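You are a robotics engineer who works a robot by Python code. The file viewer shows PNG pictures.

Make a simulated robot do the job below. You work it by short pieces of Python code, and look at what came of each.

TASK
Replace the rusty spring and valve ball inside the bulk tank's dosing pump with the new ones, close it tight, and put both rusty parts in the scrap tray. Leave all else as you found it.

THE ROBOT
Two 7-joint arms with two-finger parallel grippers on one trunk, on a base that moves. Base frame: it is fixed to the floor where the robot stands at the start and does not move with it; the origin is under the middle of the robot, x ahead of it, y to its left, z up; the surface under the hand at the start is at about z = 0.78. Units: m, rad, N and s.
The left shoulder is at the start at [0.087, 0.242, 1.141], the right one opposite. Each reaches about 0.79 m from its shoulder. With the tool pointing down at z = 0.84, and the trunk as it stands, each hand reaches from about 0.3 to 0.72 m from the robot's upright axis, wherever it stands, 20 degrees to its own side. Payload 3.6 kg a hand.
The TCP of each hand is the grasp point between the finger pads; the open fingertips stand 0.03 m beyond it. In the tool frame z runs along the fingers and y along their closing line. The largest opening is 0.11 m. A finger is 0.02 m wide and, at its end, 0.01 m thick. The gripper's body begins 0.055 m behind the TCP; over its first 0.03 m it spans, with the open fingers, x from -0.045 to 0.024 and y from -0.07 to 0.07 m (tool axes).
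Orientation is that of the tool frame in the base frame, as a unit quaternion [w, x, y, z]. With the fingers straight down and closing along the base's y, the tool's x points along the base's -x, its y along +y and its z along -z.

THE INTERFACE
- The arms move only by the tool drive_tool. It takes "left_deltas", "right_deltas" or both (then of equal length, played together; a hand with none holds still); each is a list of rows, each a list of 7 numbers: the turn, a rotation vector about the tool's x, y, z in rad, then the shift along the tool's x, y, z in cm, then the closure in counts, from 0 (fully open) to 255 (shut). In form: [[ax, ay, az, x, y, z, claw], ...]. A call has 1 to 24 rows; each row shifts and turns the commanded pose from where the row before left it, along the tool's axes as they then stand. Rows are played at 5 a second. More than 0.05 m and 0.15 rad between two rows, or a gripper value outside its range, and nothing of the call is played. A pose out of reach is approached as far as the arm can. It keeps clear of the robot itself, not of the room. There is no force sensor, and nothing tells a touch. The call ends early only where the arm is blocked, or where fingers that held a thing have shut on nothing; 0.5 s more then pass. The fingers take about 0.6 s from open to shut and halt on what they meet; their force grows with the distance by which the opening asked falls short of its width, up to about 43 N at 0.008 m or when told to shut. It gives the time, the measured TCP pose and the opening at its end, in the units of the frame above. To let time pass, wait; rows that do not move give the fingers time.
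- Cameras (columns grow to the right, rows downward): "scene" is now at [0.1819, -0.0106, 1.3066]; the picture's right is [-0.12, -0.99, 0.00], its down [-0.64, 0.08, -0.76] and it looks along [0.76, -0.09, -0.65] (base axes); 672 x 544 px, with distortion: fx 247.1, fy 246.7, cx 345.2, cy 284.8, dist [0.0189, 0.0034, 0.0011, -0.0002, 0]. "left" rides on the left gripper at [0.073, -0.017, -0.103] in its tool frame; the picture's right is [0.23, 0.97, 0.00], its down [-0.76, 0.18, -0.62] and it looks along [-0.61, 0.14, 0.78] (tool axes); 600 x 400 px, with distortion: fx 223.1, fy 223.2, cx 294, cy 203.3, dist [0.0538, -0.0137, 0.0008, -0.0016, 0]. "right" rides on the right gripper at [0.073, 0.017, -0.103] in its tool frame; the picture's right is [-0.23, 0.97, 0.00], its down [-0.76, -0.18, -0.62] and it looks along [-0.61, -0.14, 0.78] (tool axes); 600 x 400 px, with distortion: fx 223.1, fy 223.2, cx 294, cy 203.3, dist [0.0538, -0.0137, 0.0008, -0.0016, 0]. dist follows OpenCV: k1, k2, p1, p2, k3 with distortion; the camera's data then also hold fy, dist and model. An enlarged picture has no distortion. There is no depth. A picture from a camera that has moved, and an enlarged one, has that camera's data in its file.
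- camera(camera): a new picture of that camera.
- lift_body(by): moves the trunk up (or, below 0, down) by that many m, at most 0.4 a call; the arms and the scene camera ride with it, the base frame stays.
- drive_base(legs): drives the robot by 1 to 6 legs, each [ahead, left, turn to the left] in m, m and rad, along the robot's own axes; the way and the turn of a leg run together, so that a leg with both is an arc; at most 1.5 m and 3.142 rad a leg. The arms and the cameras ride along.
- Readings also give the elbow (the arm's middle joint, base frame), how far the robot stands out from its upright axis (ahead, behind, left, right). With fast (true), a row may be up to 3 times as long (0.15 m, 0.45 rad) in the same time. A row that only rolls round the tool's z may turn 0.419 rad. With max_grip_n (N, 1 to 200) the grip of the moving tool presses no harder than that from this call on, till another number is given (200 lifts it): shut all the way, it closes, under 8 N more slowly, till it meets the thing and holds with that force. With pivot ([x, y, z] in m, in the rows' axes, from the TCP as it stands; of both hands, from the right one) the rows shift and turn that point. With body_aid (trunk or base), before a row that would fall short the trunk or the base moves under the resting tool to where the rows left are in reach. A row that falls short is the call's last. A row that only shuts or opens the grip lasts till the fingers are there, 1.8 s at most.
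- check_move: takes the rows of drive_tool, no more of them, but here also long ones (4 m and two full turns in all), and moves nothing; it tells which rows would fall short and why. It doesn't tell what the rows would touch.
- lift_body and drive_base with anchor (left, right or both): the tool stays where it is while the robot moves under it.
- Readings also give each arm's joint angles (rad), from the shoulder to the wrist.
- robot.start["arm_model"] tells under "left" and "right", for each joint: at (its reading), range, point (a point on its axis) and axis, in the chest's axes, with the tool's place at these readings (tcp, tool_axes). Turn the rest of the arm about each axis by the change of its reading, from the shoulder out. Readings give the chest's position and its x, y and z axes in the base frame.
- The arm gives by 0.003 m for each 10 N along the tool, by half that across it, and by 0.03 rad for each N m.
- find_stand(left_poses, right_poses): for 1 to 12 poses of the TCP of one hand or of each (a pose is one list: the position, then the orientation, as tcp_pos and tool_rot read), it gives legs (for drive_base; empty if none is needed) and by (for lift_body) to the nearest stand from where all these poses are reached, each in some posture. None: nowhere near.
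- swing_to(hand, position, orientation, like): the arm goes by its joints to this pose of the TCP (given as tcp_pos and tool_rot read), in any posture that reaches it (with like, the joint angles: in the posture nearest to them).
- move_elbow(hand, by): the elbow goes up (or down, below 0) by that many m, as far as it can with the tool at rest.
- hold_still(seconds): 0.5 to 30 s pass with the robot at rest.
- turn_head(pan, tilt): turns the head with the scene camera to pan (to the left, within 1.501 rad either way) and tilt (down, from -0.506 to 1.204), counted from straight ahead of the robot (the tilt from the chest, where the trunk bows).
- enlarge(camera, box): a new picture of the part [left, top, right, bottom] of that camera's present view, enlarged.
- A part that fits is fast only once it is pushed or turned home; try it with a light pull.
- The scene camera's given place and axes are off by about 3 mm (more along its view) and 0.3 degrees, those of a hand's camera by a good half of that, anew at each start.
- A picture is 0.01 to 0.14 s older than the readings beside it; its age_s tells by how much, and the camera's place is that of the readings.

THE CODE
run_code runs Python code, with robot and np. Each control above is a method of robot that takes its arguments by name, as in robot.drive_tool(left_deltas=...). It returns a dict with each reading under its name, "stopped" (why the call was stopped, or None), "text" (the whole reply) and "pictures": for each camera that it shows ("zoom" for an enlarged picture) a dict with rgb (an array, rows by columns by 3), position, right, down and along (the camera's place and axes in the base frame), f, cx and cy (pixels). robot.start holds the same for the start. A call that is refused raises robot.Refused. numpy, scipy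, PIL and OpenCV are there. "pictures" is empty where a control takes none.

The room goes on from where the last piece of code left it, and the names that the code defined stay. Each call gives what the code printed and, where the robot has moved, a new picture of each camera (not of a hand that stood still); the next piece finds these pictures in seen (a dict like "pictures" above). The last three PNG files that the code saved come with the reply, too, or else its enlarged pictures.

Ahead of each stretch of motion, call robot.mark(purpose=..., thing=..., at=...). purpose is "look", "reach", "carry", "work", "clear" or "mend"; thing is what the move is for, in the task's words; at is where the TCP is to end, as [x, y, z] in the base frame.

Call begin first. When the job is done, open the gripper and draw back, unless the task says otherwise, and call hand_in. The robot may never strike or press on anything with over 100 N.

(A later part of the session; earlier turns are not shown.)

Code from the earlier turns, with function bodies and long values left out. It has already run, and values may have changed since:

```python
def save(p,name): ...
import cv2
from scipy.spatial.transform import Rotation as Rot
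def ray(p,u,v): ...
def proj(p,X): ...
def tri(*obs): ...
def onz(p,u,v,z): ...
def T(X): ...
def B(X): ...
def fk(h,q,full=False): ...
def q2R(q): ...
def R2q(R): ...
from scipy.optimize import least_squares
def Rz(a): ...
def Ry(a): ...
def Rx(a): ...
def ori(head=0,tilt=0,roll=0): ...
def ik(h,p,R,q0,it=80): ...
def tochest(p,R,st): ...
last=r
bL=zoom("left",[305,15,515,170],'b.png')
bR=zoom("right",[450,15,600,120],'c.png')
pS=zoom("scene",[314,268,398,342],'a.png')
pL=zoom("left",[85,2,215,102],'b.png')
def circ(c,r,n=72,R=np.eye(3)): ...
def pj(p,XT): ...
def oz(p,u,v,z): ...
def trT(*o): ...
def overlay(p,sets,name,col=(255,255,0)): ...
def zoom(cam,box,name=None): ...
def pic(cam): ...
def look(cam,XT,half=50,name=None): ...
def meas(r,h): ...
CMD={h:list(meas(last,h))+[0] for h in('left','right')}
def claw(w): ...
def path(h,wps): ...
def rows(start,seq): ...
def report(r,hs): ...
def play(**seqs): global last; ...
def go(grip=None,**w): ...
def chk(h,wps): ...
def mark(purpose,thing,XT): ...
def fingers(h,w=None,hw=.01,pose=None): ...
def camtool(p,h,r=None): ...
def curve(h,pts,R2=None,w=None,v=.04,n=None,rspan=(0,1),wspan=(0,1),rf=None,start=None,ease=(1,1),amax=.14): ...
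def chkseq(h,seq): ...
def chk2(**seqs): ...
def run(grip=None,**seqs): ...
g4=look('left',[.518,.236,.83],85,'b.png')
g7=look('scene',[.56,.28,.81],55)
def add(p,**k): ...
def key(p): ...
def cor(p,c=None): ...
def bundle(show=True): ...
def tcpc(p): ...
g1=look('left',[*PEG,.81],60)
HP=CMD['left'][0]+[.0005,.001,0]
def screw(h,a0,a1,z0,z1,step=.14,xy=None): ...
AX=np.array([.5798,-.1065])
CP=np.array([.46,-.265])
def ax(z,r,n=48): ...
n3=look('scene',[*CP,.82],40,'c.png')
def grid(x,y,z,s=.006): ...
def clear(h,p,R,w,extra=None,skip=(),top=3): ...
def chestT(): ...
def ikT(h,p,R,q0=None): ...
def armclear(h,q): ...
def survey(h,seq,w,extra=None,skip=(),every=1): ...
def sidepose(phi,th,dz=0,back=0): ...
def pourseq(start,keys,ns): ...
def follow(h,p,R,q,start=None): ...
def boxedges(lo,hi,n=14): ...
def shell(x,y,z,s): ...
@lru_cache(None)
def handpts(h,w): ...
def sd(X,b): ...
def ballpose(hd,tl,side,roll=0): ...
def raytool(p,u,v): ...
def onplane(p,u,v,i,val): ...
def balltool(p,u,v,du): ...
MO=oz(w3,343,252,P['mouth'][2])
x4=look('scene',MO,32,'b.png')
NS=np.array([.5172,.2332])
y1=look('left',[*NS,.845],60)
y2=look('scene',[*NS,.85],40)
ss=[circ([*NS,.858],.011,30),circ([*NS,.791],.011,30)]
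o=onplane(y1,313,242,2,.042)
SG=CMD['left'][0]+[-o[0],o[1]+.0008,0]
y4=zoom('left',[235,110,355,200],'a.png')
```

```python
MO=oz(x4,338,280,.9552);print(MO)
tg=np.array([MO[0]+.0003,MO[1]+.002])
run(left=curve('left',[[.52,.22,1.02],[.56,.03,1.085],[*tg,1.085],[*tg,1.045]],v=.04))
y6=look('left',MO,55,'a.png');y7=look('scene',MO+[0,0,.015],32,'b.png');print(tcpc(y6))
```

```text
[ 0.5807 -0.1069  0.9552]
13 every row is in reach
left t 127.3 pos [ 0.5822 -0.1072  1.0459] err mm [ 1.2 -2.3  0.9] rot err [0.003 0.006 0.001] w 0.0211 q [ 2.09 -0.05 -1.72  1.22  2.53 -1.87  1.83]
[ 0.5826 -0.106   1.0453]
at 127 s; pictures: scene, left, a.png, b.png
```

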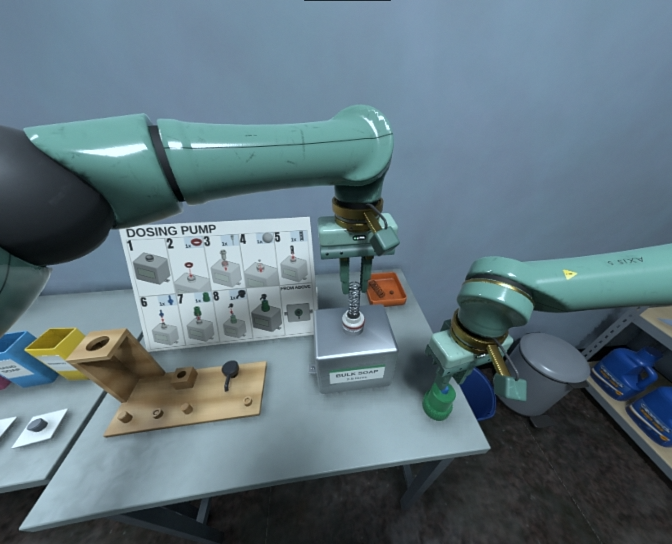

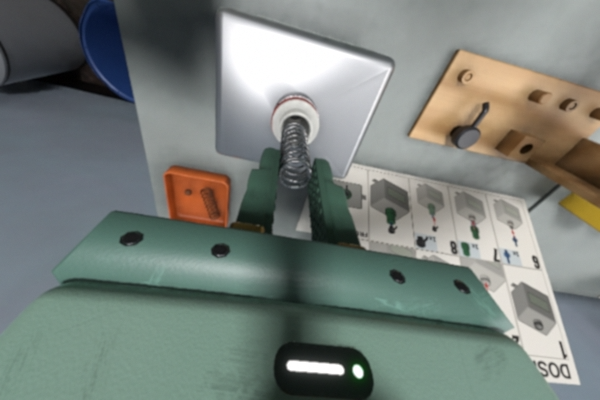

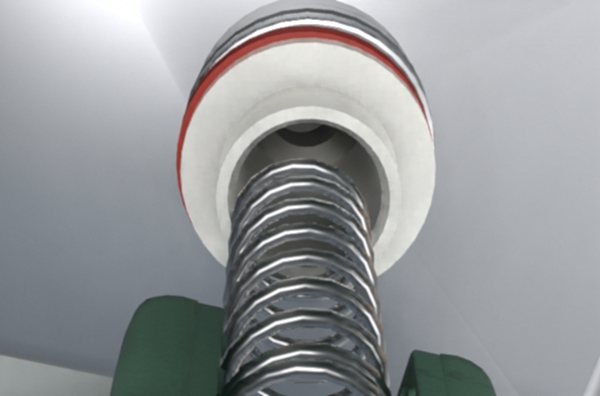

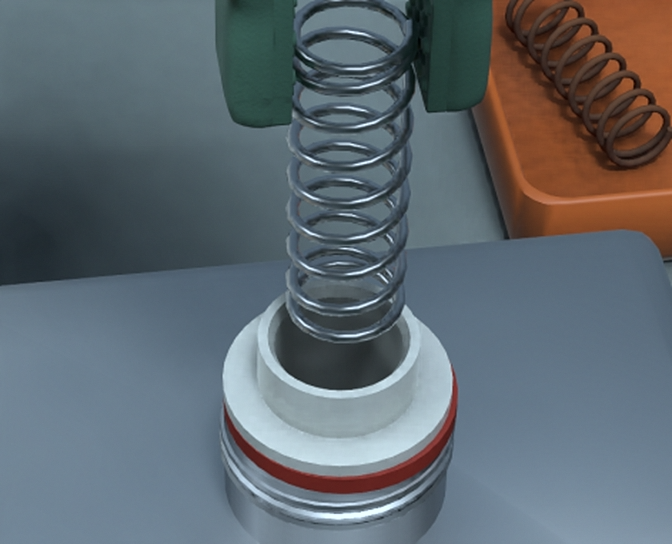

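```python
for z in(.961,.962,.963):
    a=oz(y6,300,228,z)-oz(y6,309,199,.9552);b=oz(y7,345,302,z)-oz(y7,338,338,.9552);print(z,a,b)
z=.9625;a=oz(y6,300,228,z)-oz(y6,309,199,.9552);b=oz(y7,345,302,z)-oz(y7,338,338,.9552);off=(a+b)/2
go(left=[(CMD['left'][0]-[off[0],off[1]*.7,.005],None,None,.004)])
y6=look('left',MO,55,'a.png');y7=look('scene',MO+[0,0,.015],32,'b.png');print(tcpc(y6))
```

```text
0.961 [ 0.0028 -0.0009  0.0058] [ 0.0034 -0.0017  0.0058]
0.962 [ 0.0025 -0.001   0.0068] [ 0.0024 -0.0016  0.0068]
0.963 [ 0.0021 -0.0011  0.0078] [ 0.0015 -0.0014  0.0078]
left t 128.1 pos [ 0.5797 -0.1061  1.0394] err mm [ 0.8 -2.  -0.6] rot err [0.002 0.004 0.001] w 0.0211 q [ 2.08 -0.04 -1.72  1.25  2.51 -1.85  1.84]
[ 0.5814 -0.1048  1.0407]
at 128 s; pictures: scene, left, a.png, b.png
```

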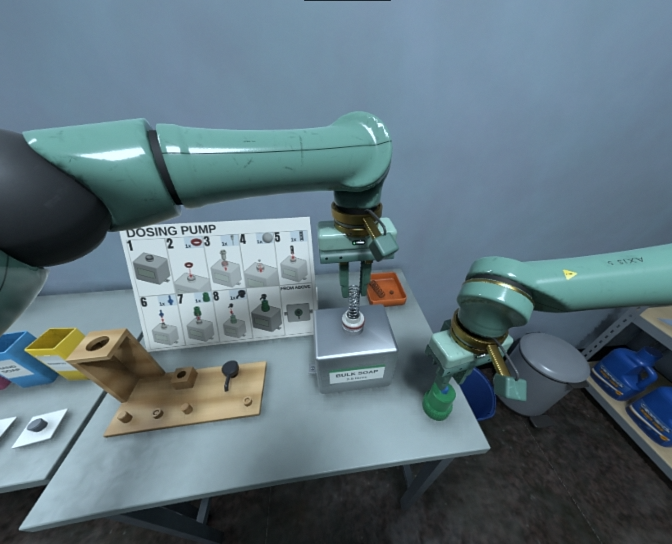

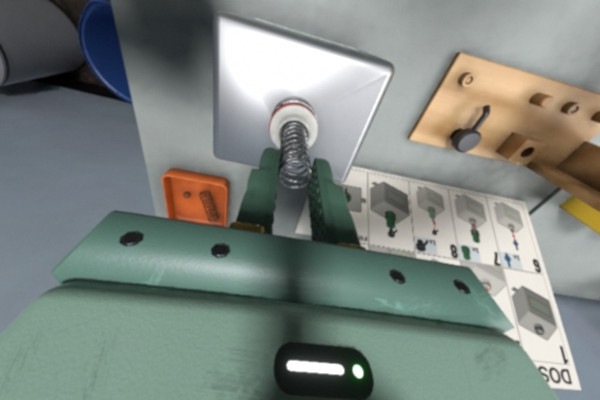

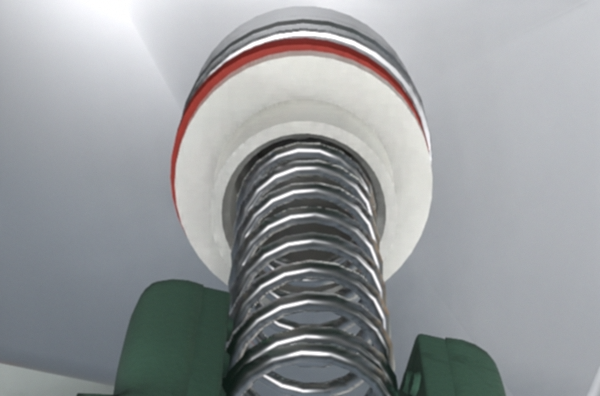

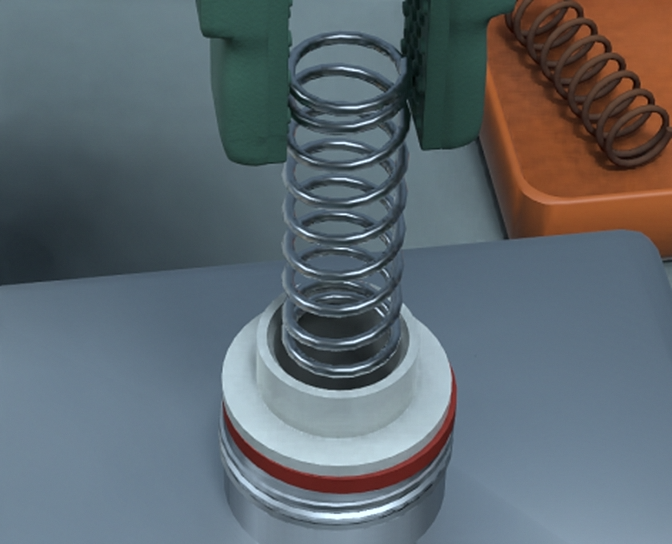

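```python
c=CMD['left'][0]+[.0005,0,0]
go(left=[([c[0],c[1],1.03],None,None,.005),([c[0],c[1],.995],None,None,.012),([c[0],c[1],.9893],None,None,.006)])
y6=look('left',MO,60,'a.png');y7=look('scene',MO+[0,0,.015],32,'b.png');print(tcpc(y6))
r1=look('right',[*CP,.85],55,'c.png');print(tcpc(r1))
```

```text
left t 129.9 pos [ 0.5783 -0.1046  0.9906] err mm [-1.1 -0.6  1.3] rot err [0.002 0.004 0.001] w 0.0211 q [ 1.99 -0.03 -1.76  1.29  2.39 -1.75  1.83]
[ 0.5787 -0.1036  0.9892]
[ 0.4617 -0.264   0.9124]
at 130 s; pictures: scene, left, a.png, b.png, c.png
```

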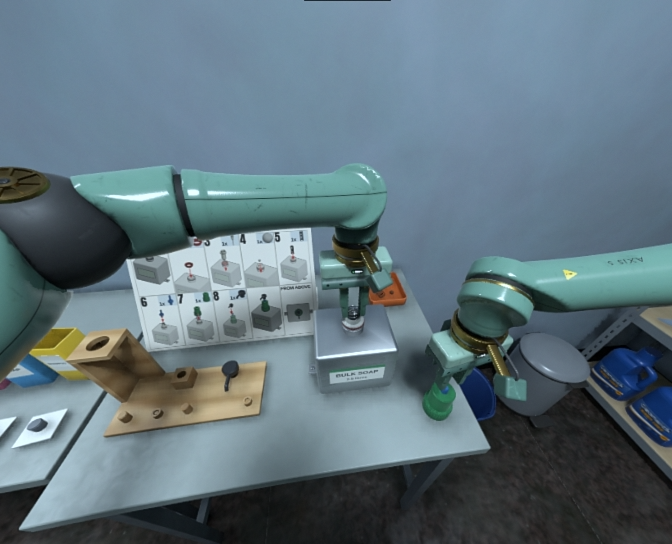

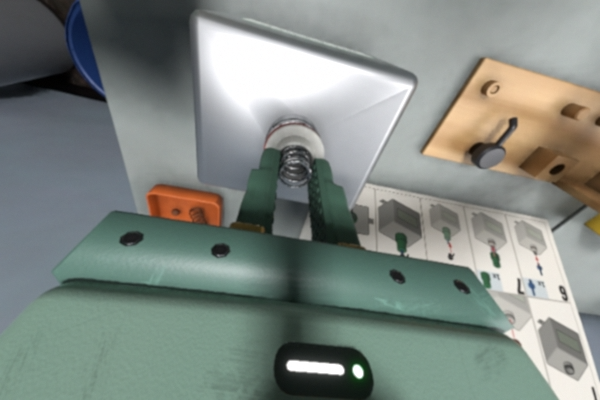

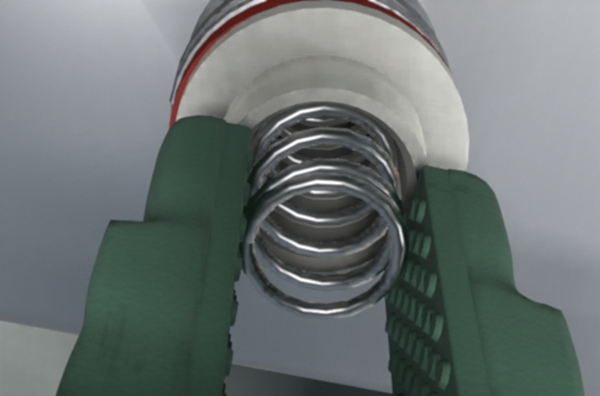

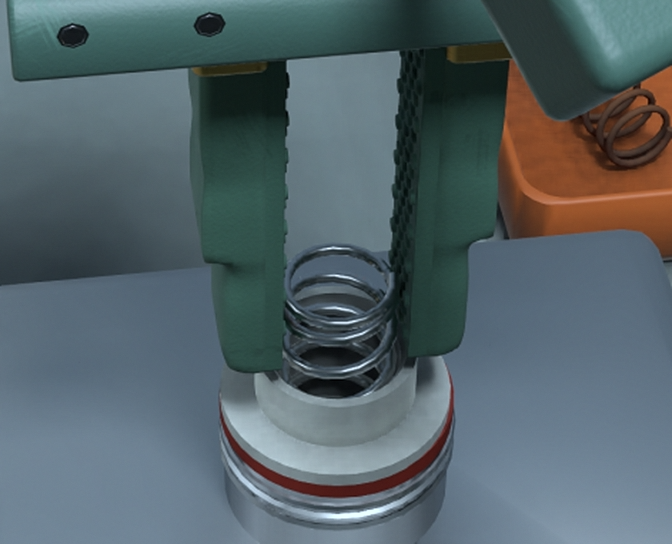

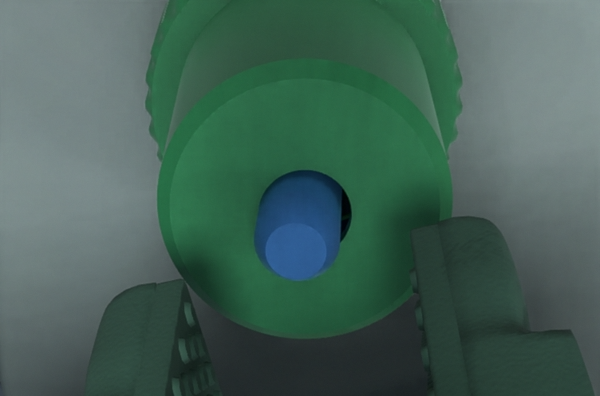

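```python
go(left=[(CMD['left'][0]+[.0034,0,0],None,None,.002)])
y7=look('scene',MO+[0,0,.015],32,'b.png');y6=look('left',MO,60,'a.png');print(tcpc(y6))
```

```text
left t 130.7 pos [ 0.5807 -0.1052  0.9891] err mm [-2.1 -1.1 -0.2] rot err [ 0.001  0.006 -0.001] w 0.0211 q [ 1.98 -0.03 -1.76  1.27  2.39 -1.76  1.82]
[ 0.5831 -0.1053  0.9888]
at 131 s; pictures: scene, left, b.png, a.png
```

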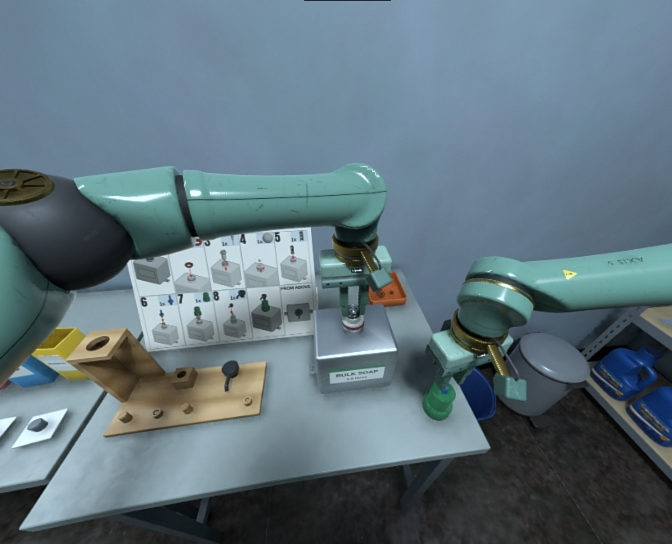

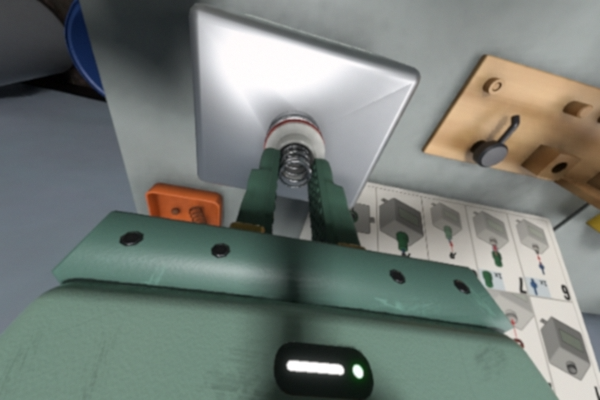

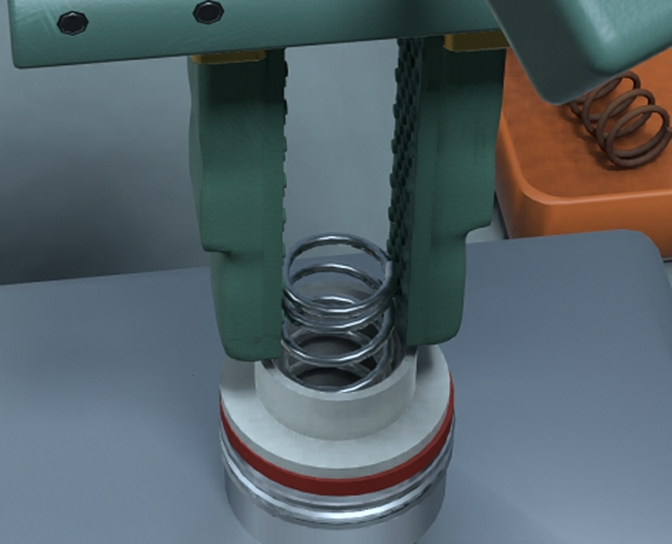

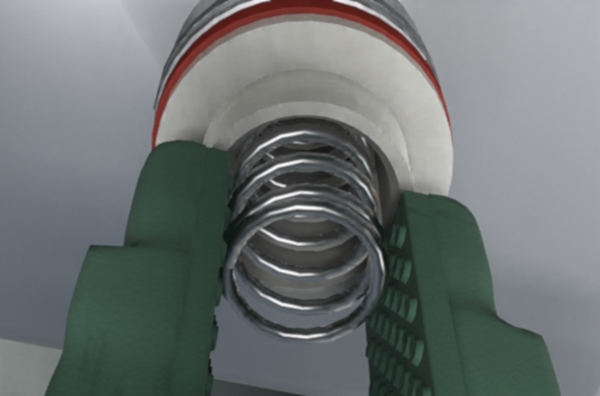

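```python
mark("clear","new spring",[.585,-.1,1.04])
go(left=[(None,None,.036)])
mark("reach","pump head",HP)
run(left=curve('left',[[.583,-.104,1.04],[.585,.06,1.03],HP+[.001,.001,.12],HP+[.001,.001,.035]],w=.052,v=.04))
z1=look('scene',MO+[0,0,.015],32,'a.png');z2=look('left',[*HP[:2],.82],70,'b.png');print(tcpc(z2))
z3=look('scene',[*CP,.84],30,'c.png')
print('stem',trT((r1,296,251),(n3,378,183)),'collar top',trT((r1,305,211),(n3,362,208)))
```

```text
left t 131.2 pos [ 0.5819 -0.1064  0.9872] err mm [-0.9 -2.3 -2.1] rot err [ 0.    -0.002 -0.001] w 0.0352 q [ 1.98 -0.03 -1.76  1.28  2.38 -1.75  1.82]
12 every row is in reach
left t 134.1 pos [0.5838 0.1619 0.8627] err mm [-2.9 -2.1  1.2] rot err [-0.002 -0.002  0.005] w 0.053 q [ 1.69  0.74 -1.77  1.75  1.95 -1.6   1.52]
[0.5857 0.1637 0.8626]
stem (array([ 0.4634, -0.2661,  0.8586]), array([0.0002, 0.0002])) collar top (array([ 0.4625, -0.2647,  0.8483]), array([0.0002, 0.0002]))
at 134 s; pictures: scene, left, a.png, b.png, c.png
```

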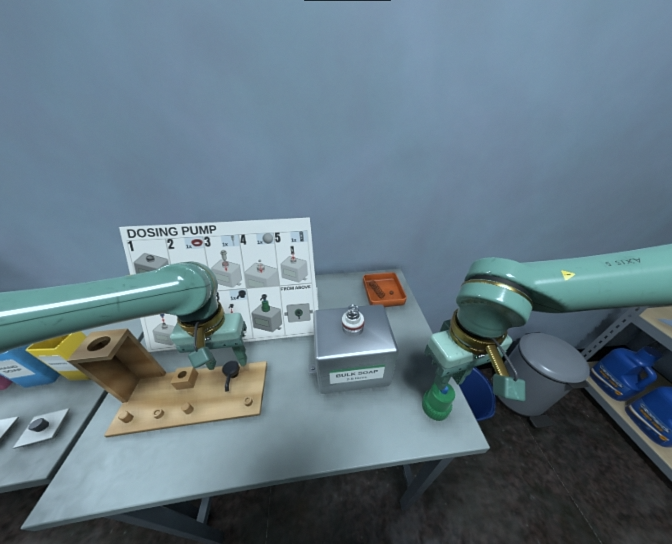

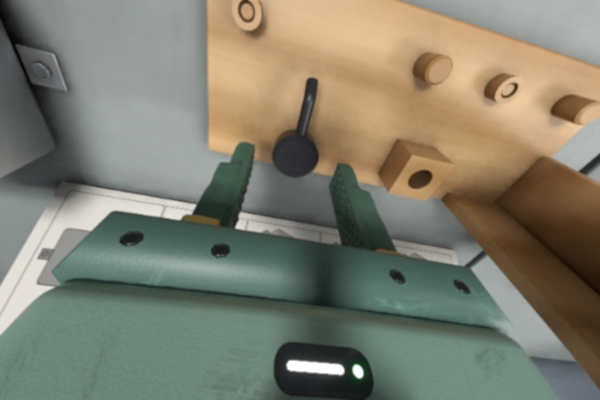

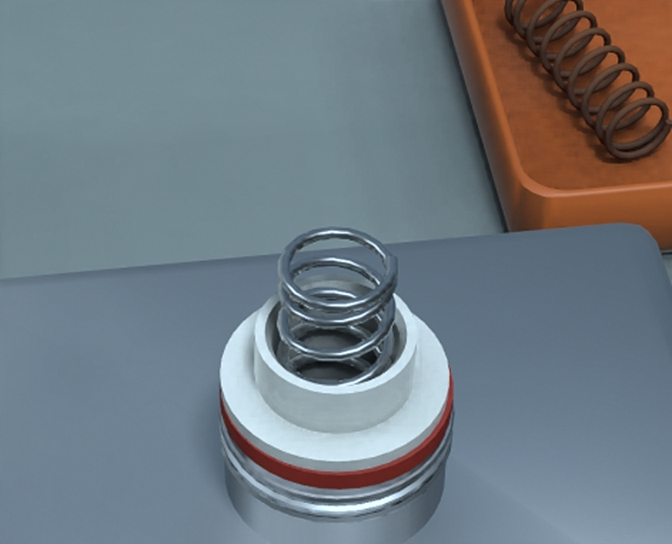

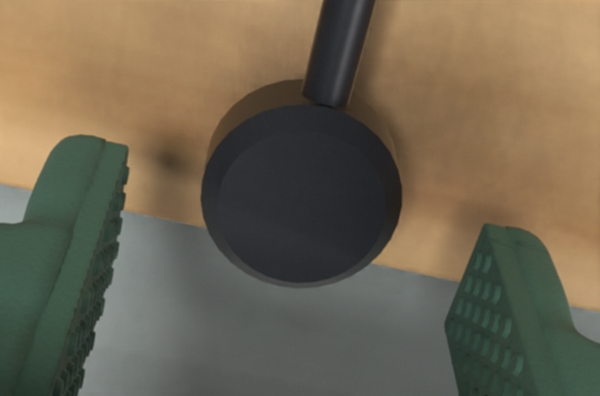

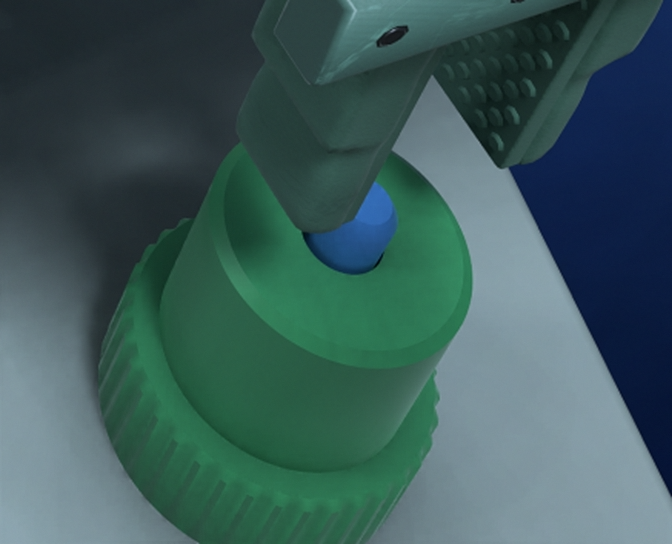

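```python
o=onplane(z2,302,207,2,.0402);print('head in tool',o,'earlier in hand',onplane(g1,304,243,2,.0042))
s_=onplane(r1,296,251,2,.051);print('stem in tool',s_,'fingers',onplane(r1,183,279,2,.029),onplane(r1,413,229,2,.029))
print('spring top',oz(z1,338,268,.972),'mouth',oz(z1,336,333,.9552))
HG=CMD['left'][0]+[-o[0],o[1]+.0008,0];HG[2]=.8265
ST=CMD['right'][0]+CMD['right'][1]@[s_[0],s_[1]+.0003,0];ST[2]=.879
mark("reach","piston stem with the collar",ST)
go(left=[(HG,None,.046,.012)],right=[(ST,None,.02,.011)])
r2=zoom('right',[240,115,350,195],'a.png');z4=zoom('left',[235,125,355,215],'b.png');z3=look('scene',[*CP,.84],30,'c.png');print(tcpc(r2),tcpc(z4))
```

```text
head in tool [-0.0005 -0.0002  0.0402] earlier in hand [-0.0003 -0.0008  0.0042]
stem in tool [ 0.0005 -0.002   0.051 ] fingers [ 0.0104 -0.0134  0.029 ] [0.0105 0.0145 0.029 ]
spring top [ 0.5807 -0.1066  0.972 ] mouth [ 0.5804 -0.1065  0.9552]
left t 135.4 pos [0.5853 0.1628 0.8266] err mm [-1.8 -1.8  0.1] rot err [-0.002 -0.     0.005] w 0.0473 q [ 1.61  0.72 -1.77  1.7   1.87 -1.54  1.48]
right t 135.4 pos [ 0.4616 -0.2663  0.8789] err mm [ 1.8  0.4 -0.1] rot err [0.002 0.002 0.012] w 0.0195 q [ 1.95  0.95 -2.07  2.28 -2.13  1.46 -2.43]
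[ 0.4612 -0.2664  0.8789] [0.5873 0.1649 0.8262]
at 135 s; pictures: scene, right, left, a.png, b.png, c.png
```

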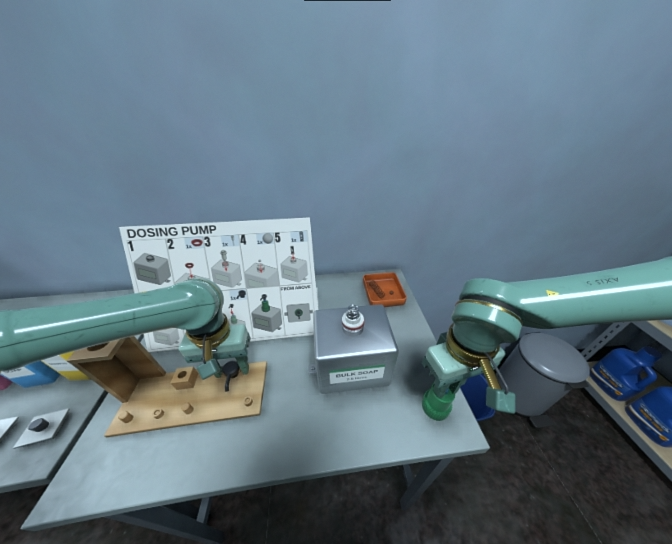

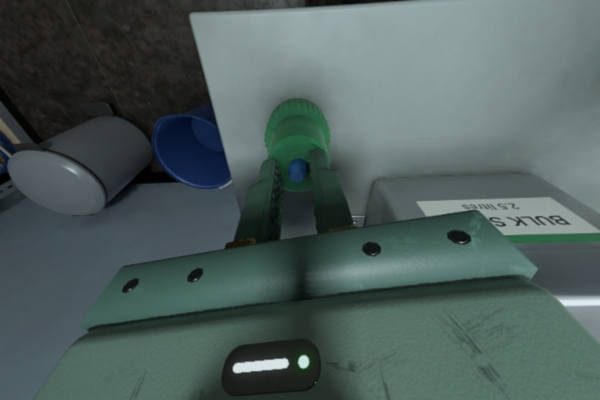

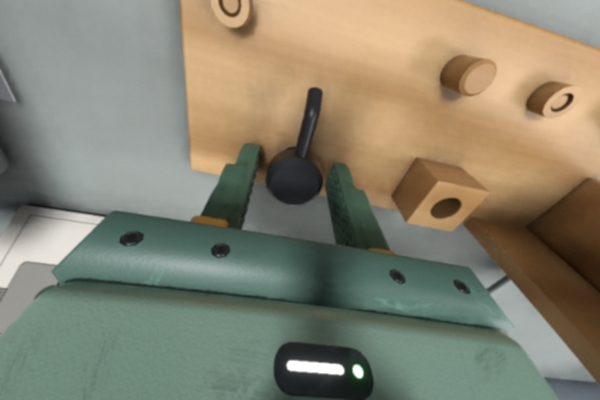

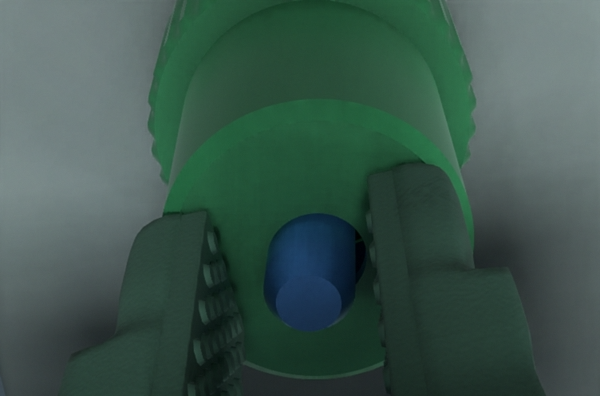

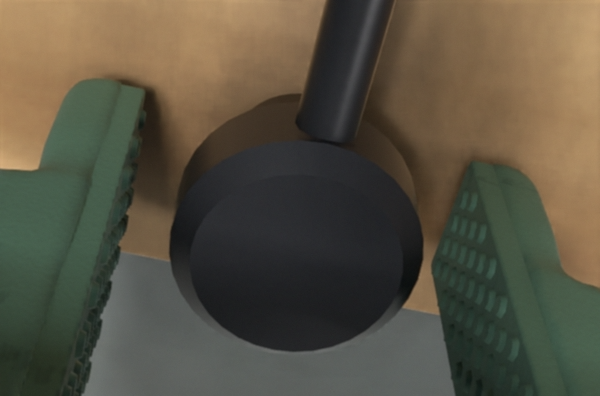

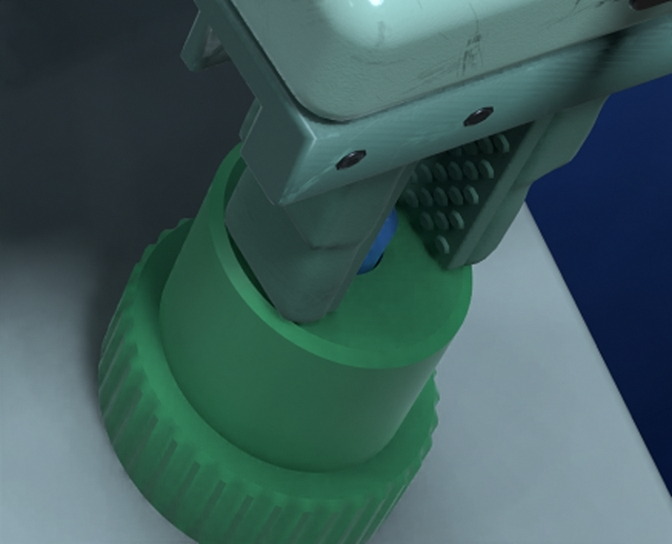

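```python
ST=ST+[0,.0012,.0003]
go(grip=200,left=[(HG+[-.0005,0,0],None,.04),(None,None,0)],right=[(ST,None,.015),(None,None,0)])
r3=zoom('right',[240,115,350,195],'c.png')
mark("carry","piston and collar",[*AX,1.05])
go(left=[(HG+[-.0005,0,.014],None,None,.007),(HG+[0,0,.04],None,None,.009)],right=[(ST+[0,0,.036],None,None,.0072)])
r4=zoom('right',[225,85,365,195],'a.png');z3=look('scene',[*CP,.85],38,'b.png');print(tcpc(r4))
```

```text
left t 136.2 pos [0.5862 0.1646 0.8257] err mm [-0.4  0.  -0.8] rot err [-0.     0.002  0.005] w 0.0324 q [ 1.61  0.72 -1.77  1.7   1.87 -1.54  1.47]
right t 136.2 pos [ 0.4611 -0.2658  0.8791] err mm [ 1.3 -0.2 -0.2] rot err [0.002 0.002 0.012] w 0.0105 q [ 1.95  0.94 -2.07  2.27 -2.13  1.46 -2.43]
left t 137.6 pos [0.584  0.1637 0.8662] err mm [-3.1 -0.9 -0.3] rot err [-0.     0.002  0.005] w 0.0324 q [ 1.7   0.74 -1.76  1.75  1.97 -1.61  1.52]
right t 137.6 pos [ 0.4612 -0.2652  0.9169] err mm [1.4 0.4 1.6] rot err [0.002 0.002 0.012] w 0.0105 q [ 2.04  0.96 -2.02  2.3  -2.05  1.54 -2.48]
[ 0.4635 -0.2671  0.9191]
at 138 s; pictures: scene, right, left, c.png, a.png, b.png
```

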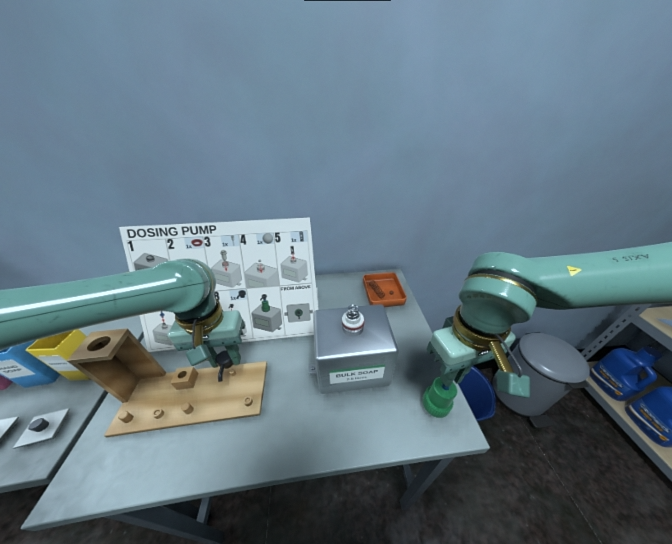

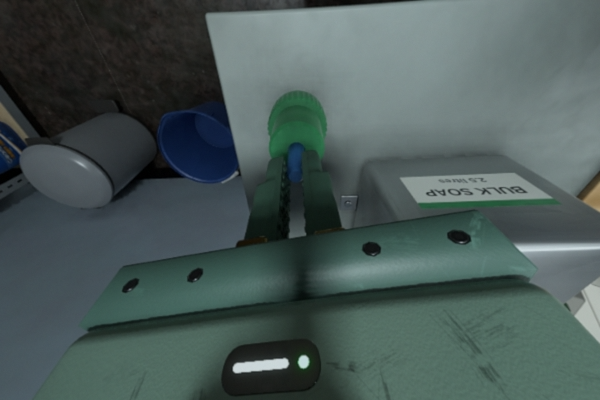

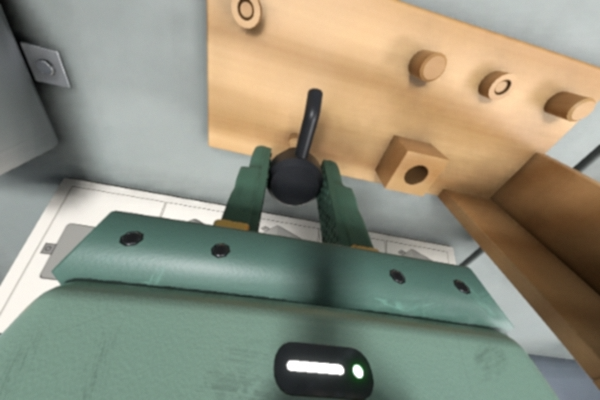

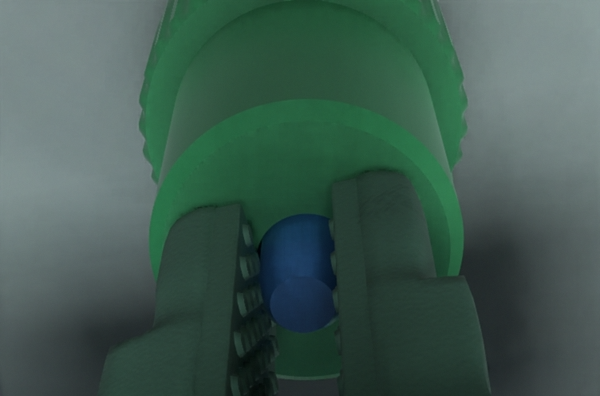

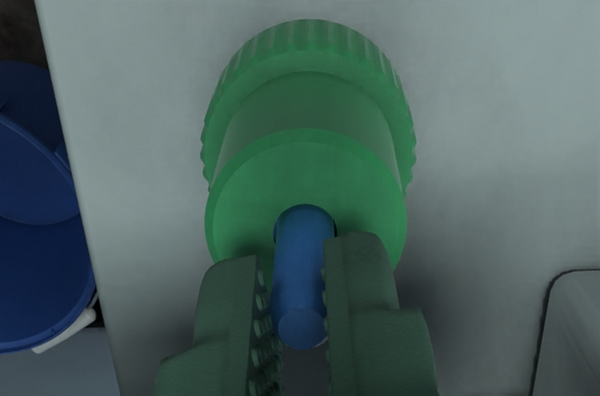

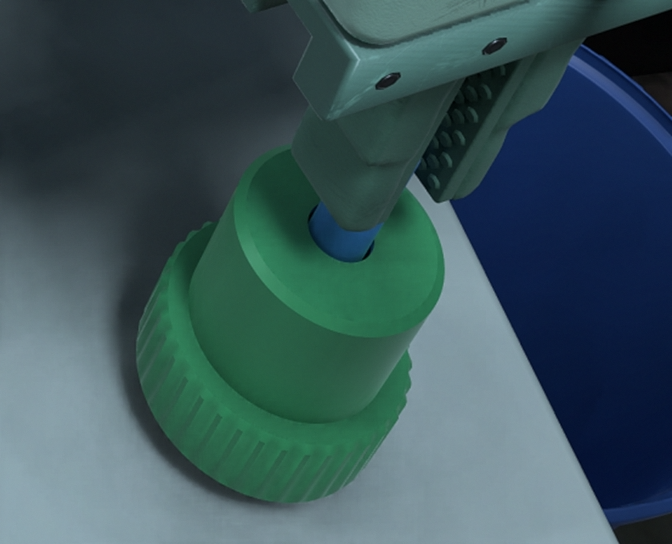

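```python
tg=np.array([.580,-.1082])
sr=curve('right',[[*CP,1.04],[.52,-.19,1.125],[*tg,1.125],[*tg,1.106]],v=.03)
sl=curve('left',[[.587,.16,.98],[.585,.10,1.07]],n=len(sr))
run(left=sl,right=sr)
p1=look('scene',[*AX,1.02],62,'a.png');p2=look('left',[*AX,1.02],95,'b.png');p3=zoom('right',[225,75,365,185],'c.png');print(tcpc(p3))
```

```text
14 every row is in reach
left t 140.8 pos [0.5853 0.0979 1.07  ] err mm [ 0.3 -2.1  0. ] rot err [-0.     0.002  0.005] w 0.0324 q [ 2.15  0.56 -1.73  1.67  2.53 -1.94  1.73]
right t 140.8 pos [ 0.5806 -0.1079  1.1095] err mm [0.6 0.3 3.5] rot err [0.002 0.002 0.012] w 0.0105 q [ 2.27  0.32 -1.78  1.51 -1.69  1.9  -2.81]
[ 0.5805 -0.1071  1.1105]
at 141 s; pictures: scene, right, left, a.png, b.png, c.png
```

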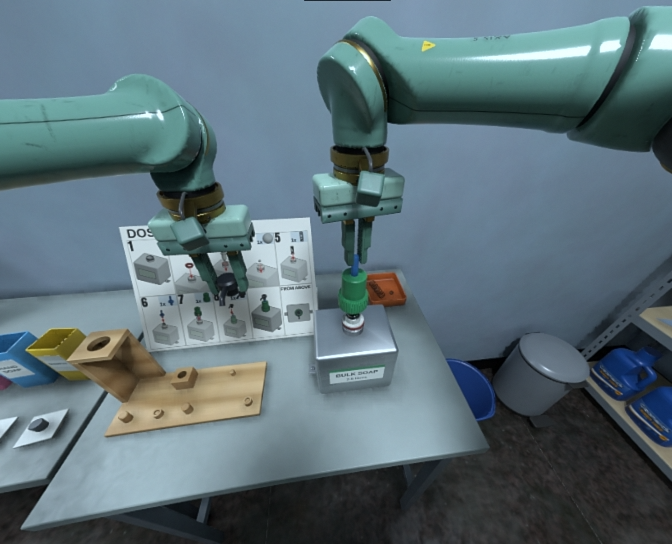

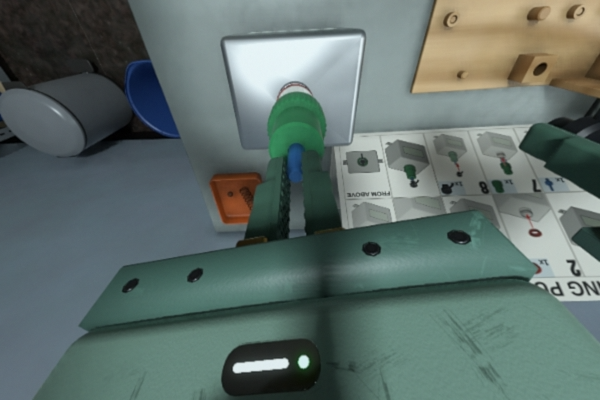

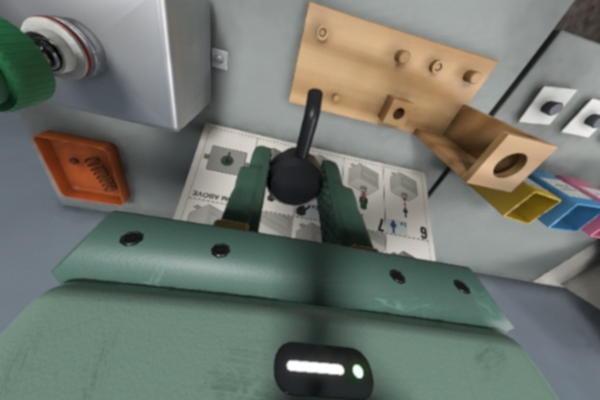

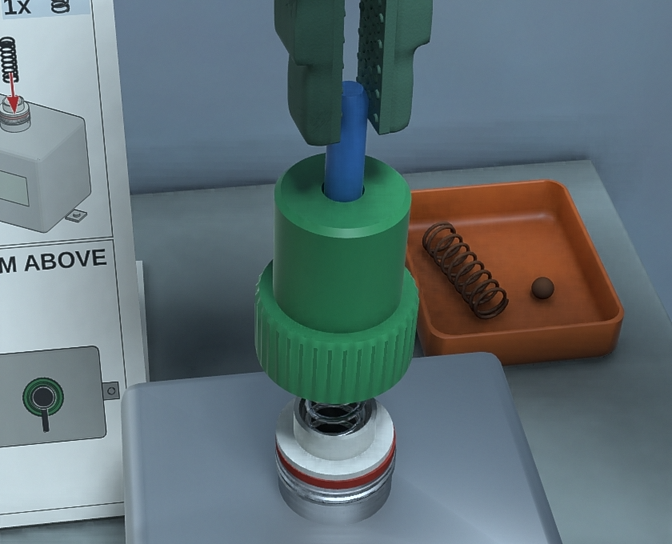

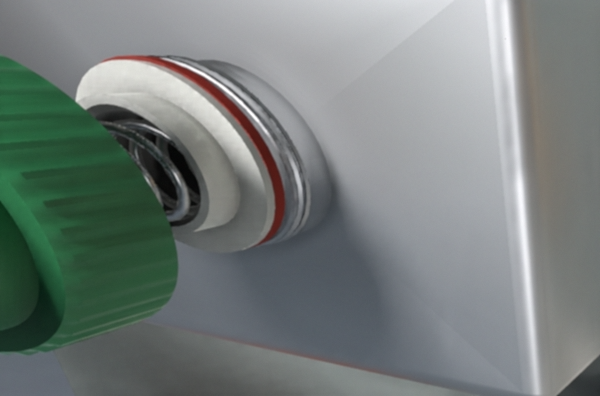

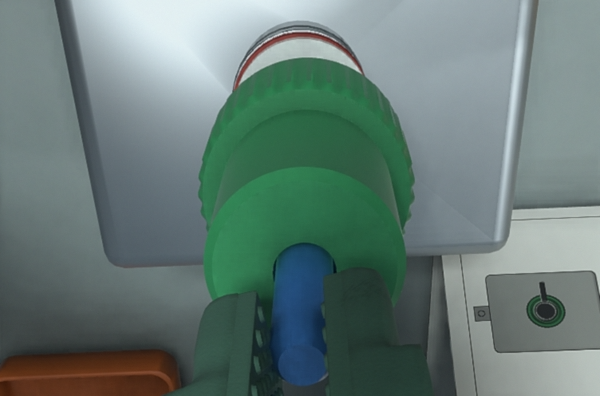

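```python
def green_edge(p,rois):
    im=cv2.GaussianBlur(p['rgb'],(3,3),0).astype(float);r_,g_,b_=im[...,0],im[...,1],im[...,2]
    m=((g_>1.35*r_)&(g_>1.18*b_)).astype(np.uint8);m=cv2.morphologyEx(m,cv2.MORPH_OPEN,np.ones((3,3),np.uint8))
    c=max(cv2.findContours(m,cv2.RETR_EXTERNAL,cv2.CHAIN_APPROX_NONE)[0],key=cv2.contourArea)[:,0].astype(float)
    k=np.zeros(len(c),bool)
    for a in rois: k|=(c[:,0]>a[0])&(c[:,1]>a[1])&(c[:,0]<a[2])&(c[:,1]<a[3])
    return c[k][::4]
def collar_rings(x,dm):
    R=Rot.from_rotvec([x[3],x[4],0]).as_matrix();c=np.array(x[:3]);f=lambda d,r:circ(c-R[:,2]*d,r,60,R)
    return [np.vstack([f(0,dm[0]-.002),f(.002,dm[0]),f(dm[2],dm[0])]),np.vstack([f(dm[2],dm[1]),f(dm[3],dm[1])])]
def silres(x,dm,data):
    o=[]
    for p,E in data:
        hs=[cv2.convexHull(pj(p,X).astype(np.float32)) for X in collar_rings(x,dm)]
        o+=[max(cv2.pointPolygonTest(h,(float(u),float(v)),True) for h in hs) for u,v in E]
    return np.array(o)
ref=[(pS,green_edge(pS,[(200,200,285,520),(385,200,440,520),(200,400,440,520)])),(pL,green_edge(pL,[(215,100,500,200),(300,200,500,360)]))]
def lsq(f,x0,st):
    st=np.array(st);s=least_squares(lambda y:f(x0+y*st),np.zeros(len(x0)),loss='soft_l1',jac=lambda y:np.stack([(f(x0+(y+e*.1)*st)-f(x0+(y-e*.1)*st))/.2 for e in np.eye(len(x0))],1));return x0+s.x*st,np.sqrt(np.mean(s.fun**2))
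xr,e=lsq(lambda y:silres([*y[:3],0,0],y[3:],ref),np.array([.58,-.1068,.99,.0213,.027,.0415,.0675]),[.001]*7);print(xr,e);DM=xr[3:]
dat=[(p1,green_edge(p1,[(240,160,310,420),(385,160,430,420),(240,300,430,420)])),(p2,green_edge(p2,[(3,40,200,360)])),(p3,green_edge(p3,[(180,40,430,255)]))]
xc,e=lsq(lambda y:silres(y,DM,dat),np.array([.58,-.107,1.055,0,0]),[.001]*3+[.01]*2);print(xc,e)
Rc=Rot.from_rotvec([xc[3],xc[4],0]).as_matrix();print('at pin end',xc[:3]-Rc[:,2]*.044,'at rim',xc[:3]-Rc[:,2]*.068,'at stem top',xc[:3]+Rc[:,2]*.0365)
print('stem top',trT((p1,352,87),(p3,302,366)),'flange by scene',oz(p1,335,432,.945))
for p,n in((p1,'a.png'),(p2,'b.png'),(p3,'c.png')): overlay(p,collar_rings(xc,DM)+[circ([.5804,-.1065,.945],.022,40)],n)
```

```text
[ 0.5801 -0.1067  0.9907  0.021   0.0267  0.0444  0.0685] 14.243096831521964
[ 0.5875 -0.1091  1.051   0.0652  0.0784] 14.27768091000309
at pin end [ 0.584  -0.1062  1.0072] at rim [ 0.5821 -0.1047  0.9834] at stem top [ 0.5903 -0.1114  1.0873]
stem top (array([ 0.5805, -0.108 ,  1.0925]), array([0.0013, 0.0013])) flange by scene [ 0.5784 -0.1061  0.945 ]
at 141 s; pictures: a.png, b.png, c.png
```

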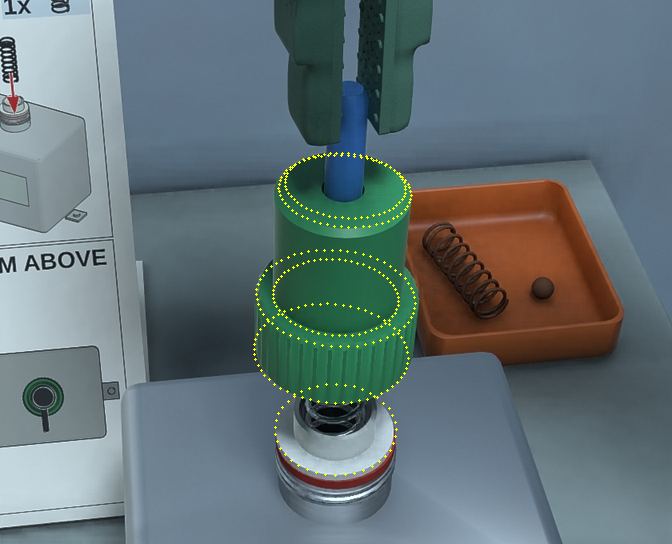

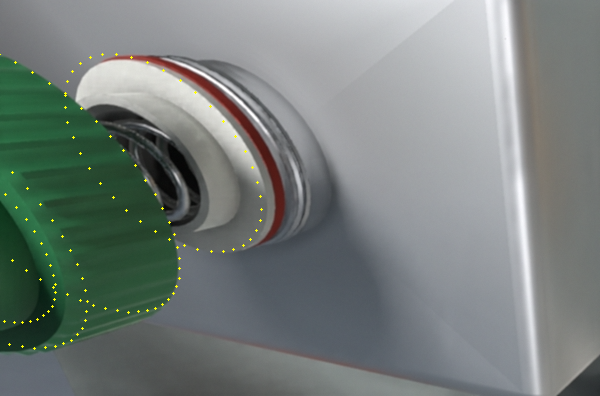

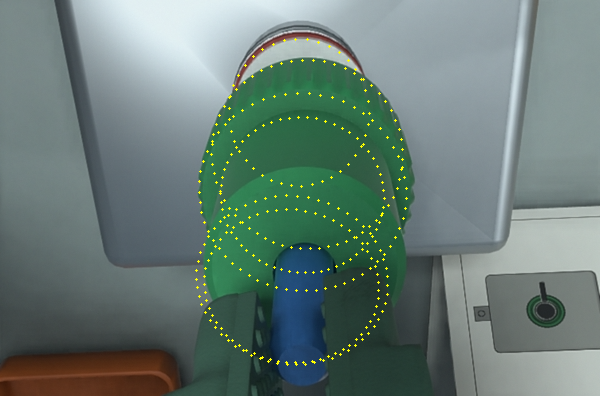

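```python
def cdist(p,X,uv): return cv2.pointPolygonTest(pj(p,X).astype(np.float32),(float(uv[0]),float(uv[1])),True)
def res2(x):
    R=Rot.from_rotvec([x[3],x[4],0]).as_matrix();c=np.array(x[:3]);f=lambda d,r:circ(c-R[:,2]*d,r,120,R)
    top=f(.002,.0211);sh=f(.0425,.0211);bot=f(.0685,.0268);kn=f(.044,.027)
    o=[*(pj(p1,c)-[343,189]),*(pj(p3,c)-[304,273])]
    o+=[cdist(p1,top,u) for u in[(275,194),(411.5,194),(343,237)]]+[cdist(p1,sh,(339,333)),cdist(p1,bot,(337,402)),cdist(p1,kn,(255.5,298)),cdist(p1,kn,(419,298))]
    o+=[cdist(p3,top,u) for u in[(205,258),(405.5,258),(305,167)]]+[cdist(p3,sh,(306,110)),cdist(p3,bot,(307,58)),cdist(p3,kn,(201,190)),cdist(p3,kn,(413.5,190))]
    o+=[.3*cdist(p2,bot,np.array(u)-[9,0]) for u in[(60,90),(120,145),(160,205),(177,262),(168,300)]]
    return np.array(o)
xc,e=lsq(res2,np.array([.58,-.107,1.055,0,0]),[.001]*3+[.01]*2);print(xc,e,np.round(res2(xc),1))
Rc=Rot.from_rotvec([xc[3],xc[4],0]).as_matrix();print('at pin end',xc[:3]-Rc[:,2]*.044,'at rim',xc[:3]-Rc[:,2]*.068,'at stem top',xc[:3]+Rc[:,2]*.0365)
print(oz(p3,302,366,1.092),oz(p1,352,87,1.092))
for p,n in((p1,'a.png'),(p2,'b.png'),(p3,'c.png')): overlay(p,collar_rings(xc,DM),n)
```

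```text
[ 0.5812 -0.1061  1.0547  0.0201 -0.0088] 2.1312170457774657 [-4.2 -1.5 -0.6 -1.4  4.  -5.3 -0.9 -0.1 -0.3  2.4 -3.9  1.1 -1.9  0.1  0.1 -0.4  2.8 -0.7  1.3  0.9  0.8  0.2 -0.7]
at pin end [ 0.5816 -0.1052  1.0108] at rim [ 0.5818 -0.1047  0.9868] at stem top [ 0.5809 -0.1068  1.0912]
[ 0.5813 -0.1067  1.092 ] [ 0.5806 -0.1093  1.092 ]
at 141 s; pictures: a.png, b.png, c.png
```

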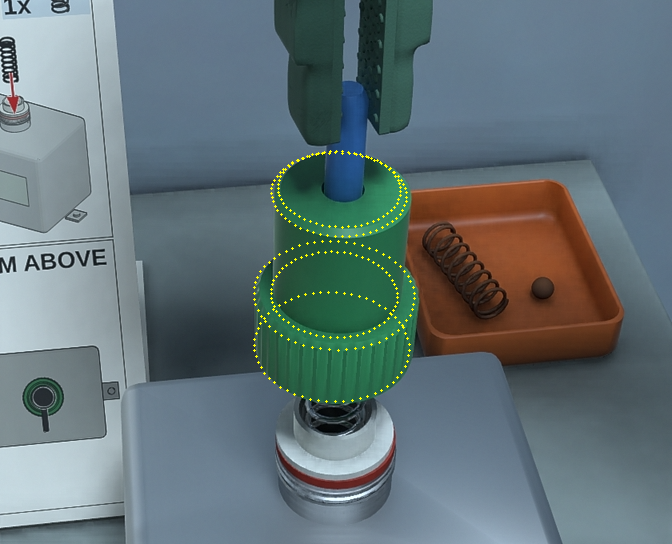

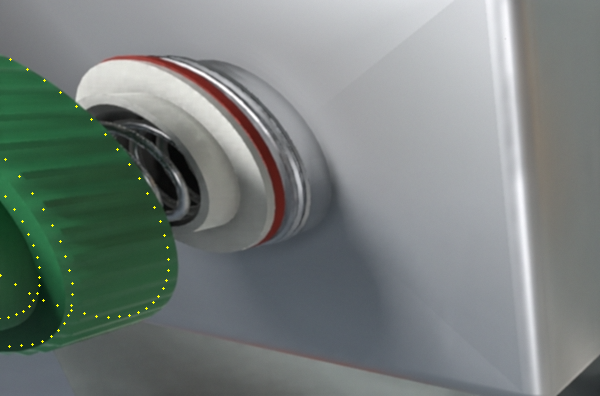

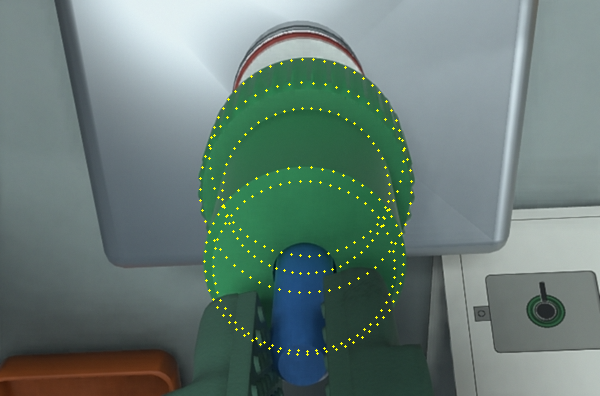

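```python
tg=np.array([.5798,-.1091])
go(right=[([*tg,1.0725],None,None,.009)])
p1=look('scene',[*AX,1.0],50,'a.png');p2=zoom('left',[0,5,130,105],'b.png');p3=zoom('right',[225,75,365,185],'c.png');print(tcpc(p3))
zt=(tcpc(p3)[2]+meas(last,'right')[0][2])/2-.0553
for p,n in((p1,'a.png'),(p2,'b.png'),(p3,'c.png')): overlay(p,collar_rings([.5802,-.1066,zt,0,0],DM)+[circ([.5802,-.1066,.917],.0212,40)],n)
```

```text
right t 142.0 pos [ 0.5784 -0.1082  1.0755] err mm [-1.4  0.9  3. ] rot err [0.002 0.002 0.012] w 0.0105 q [ 2.21  0.35 -1.79  1.57 -1.72  1.83 -2.74]
[ 0.58   -0.1086  1.0763]
at 142 s; pictures: scene, right, a.png, b.png, c.png
```

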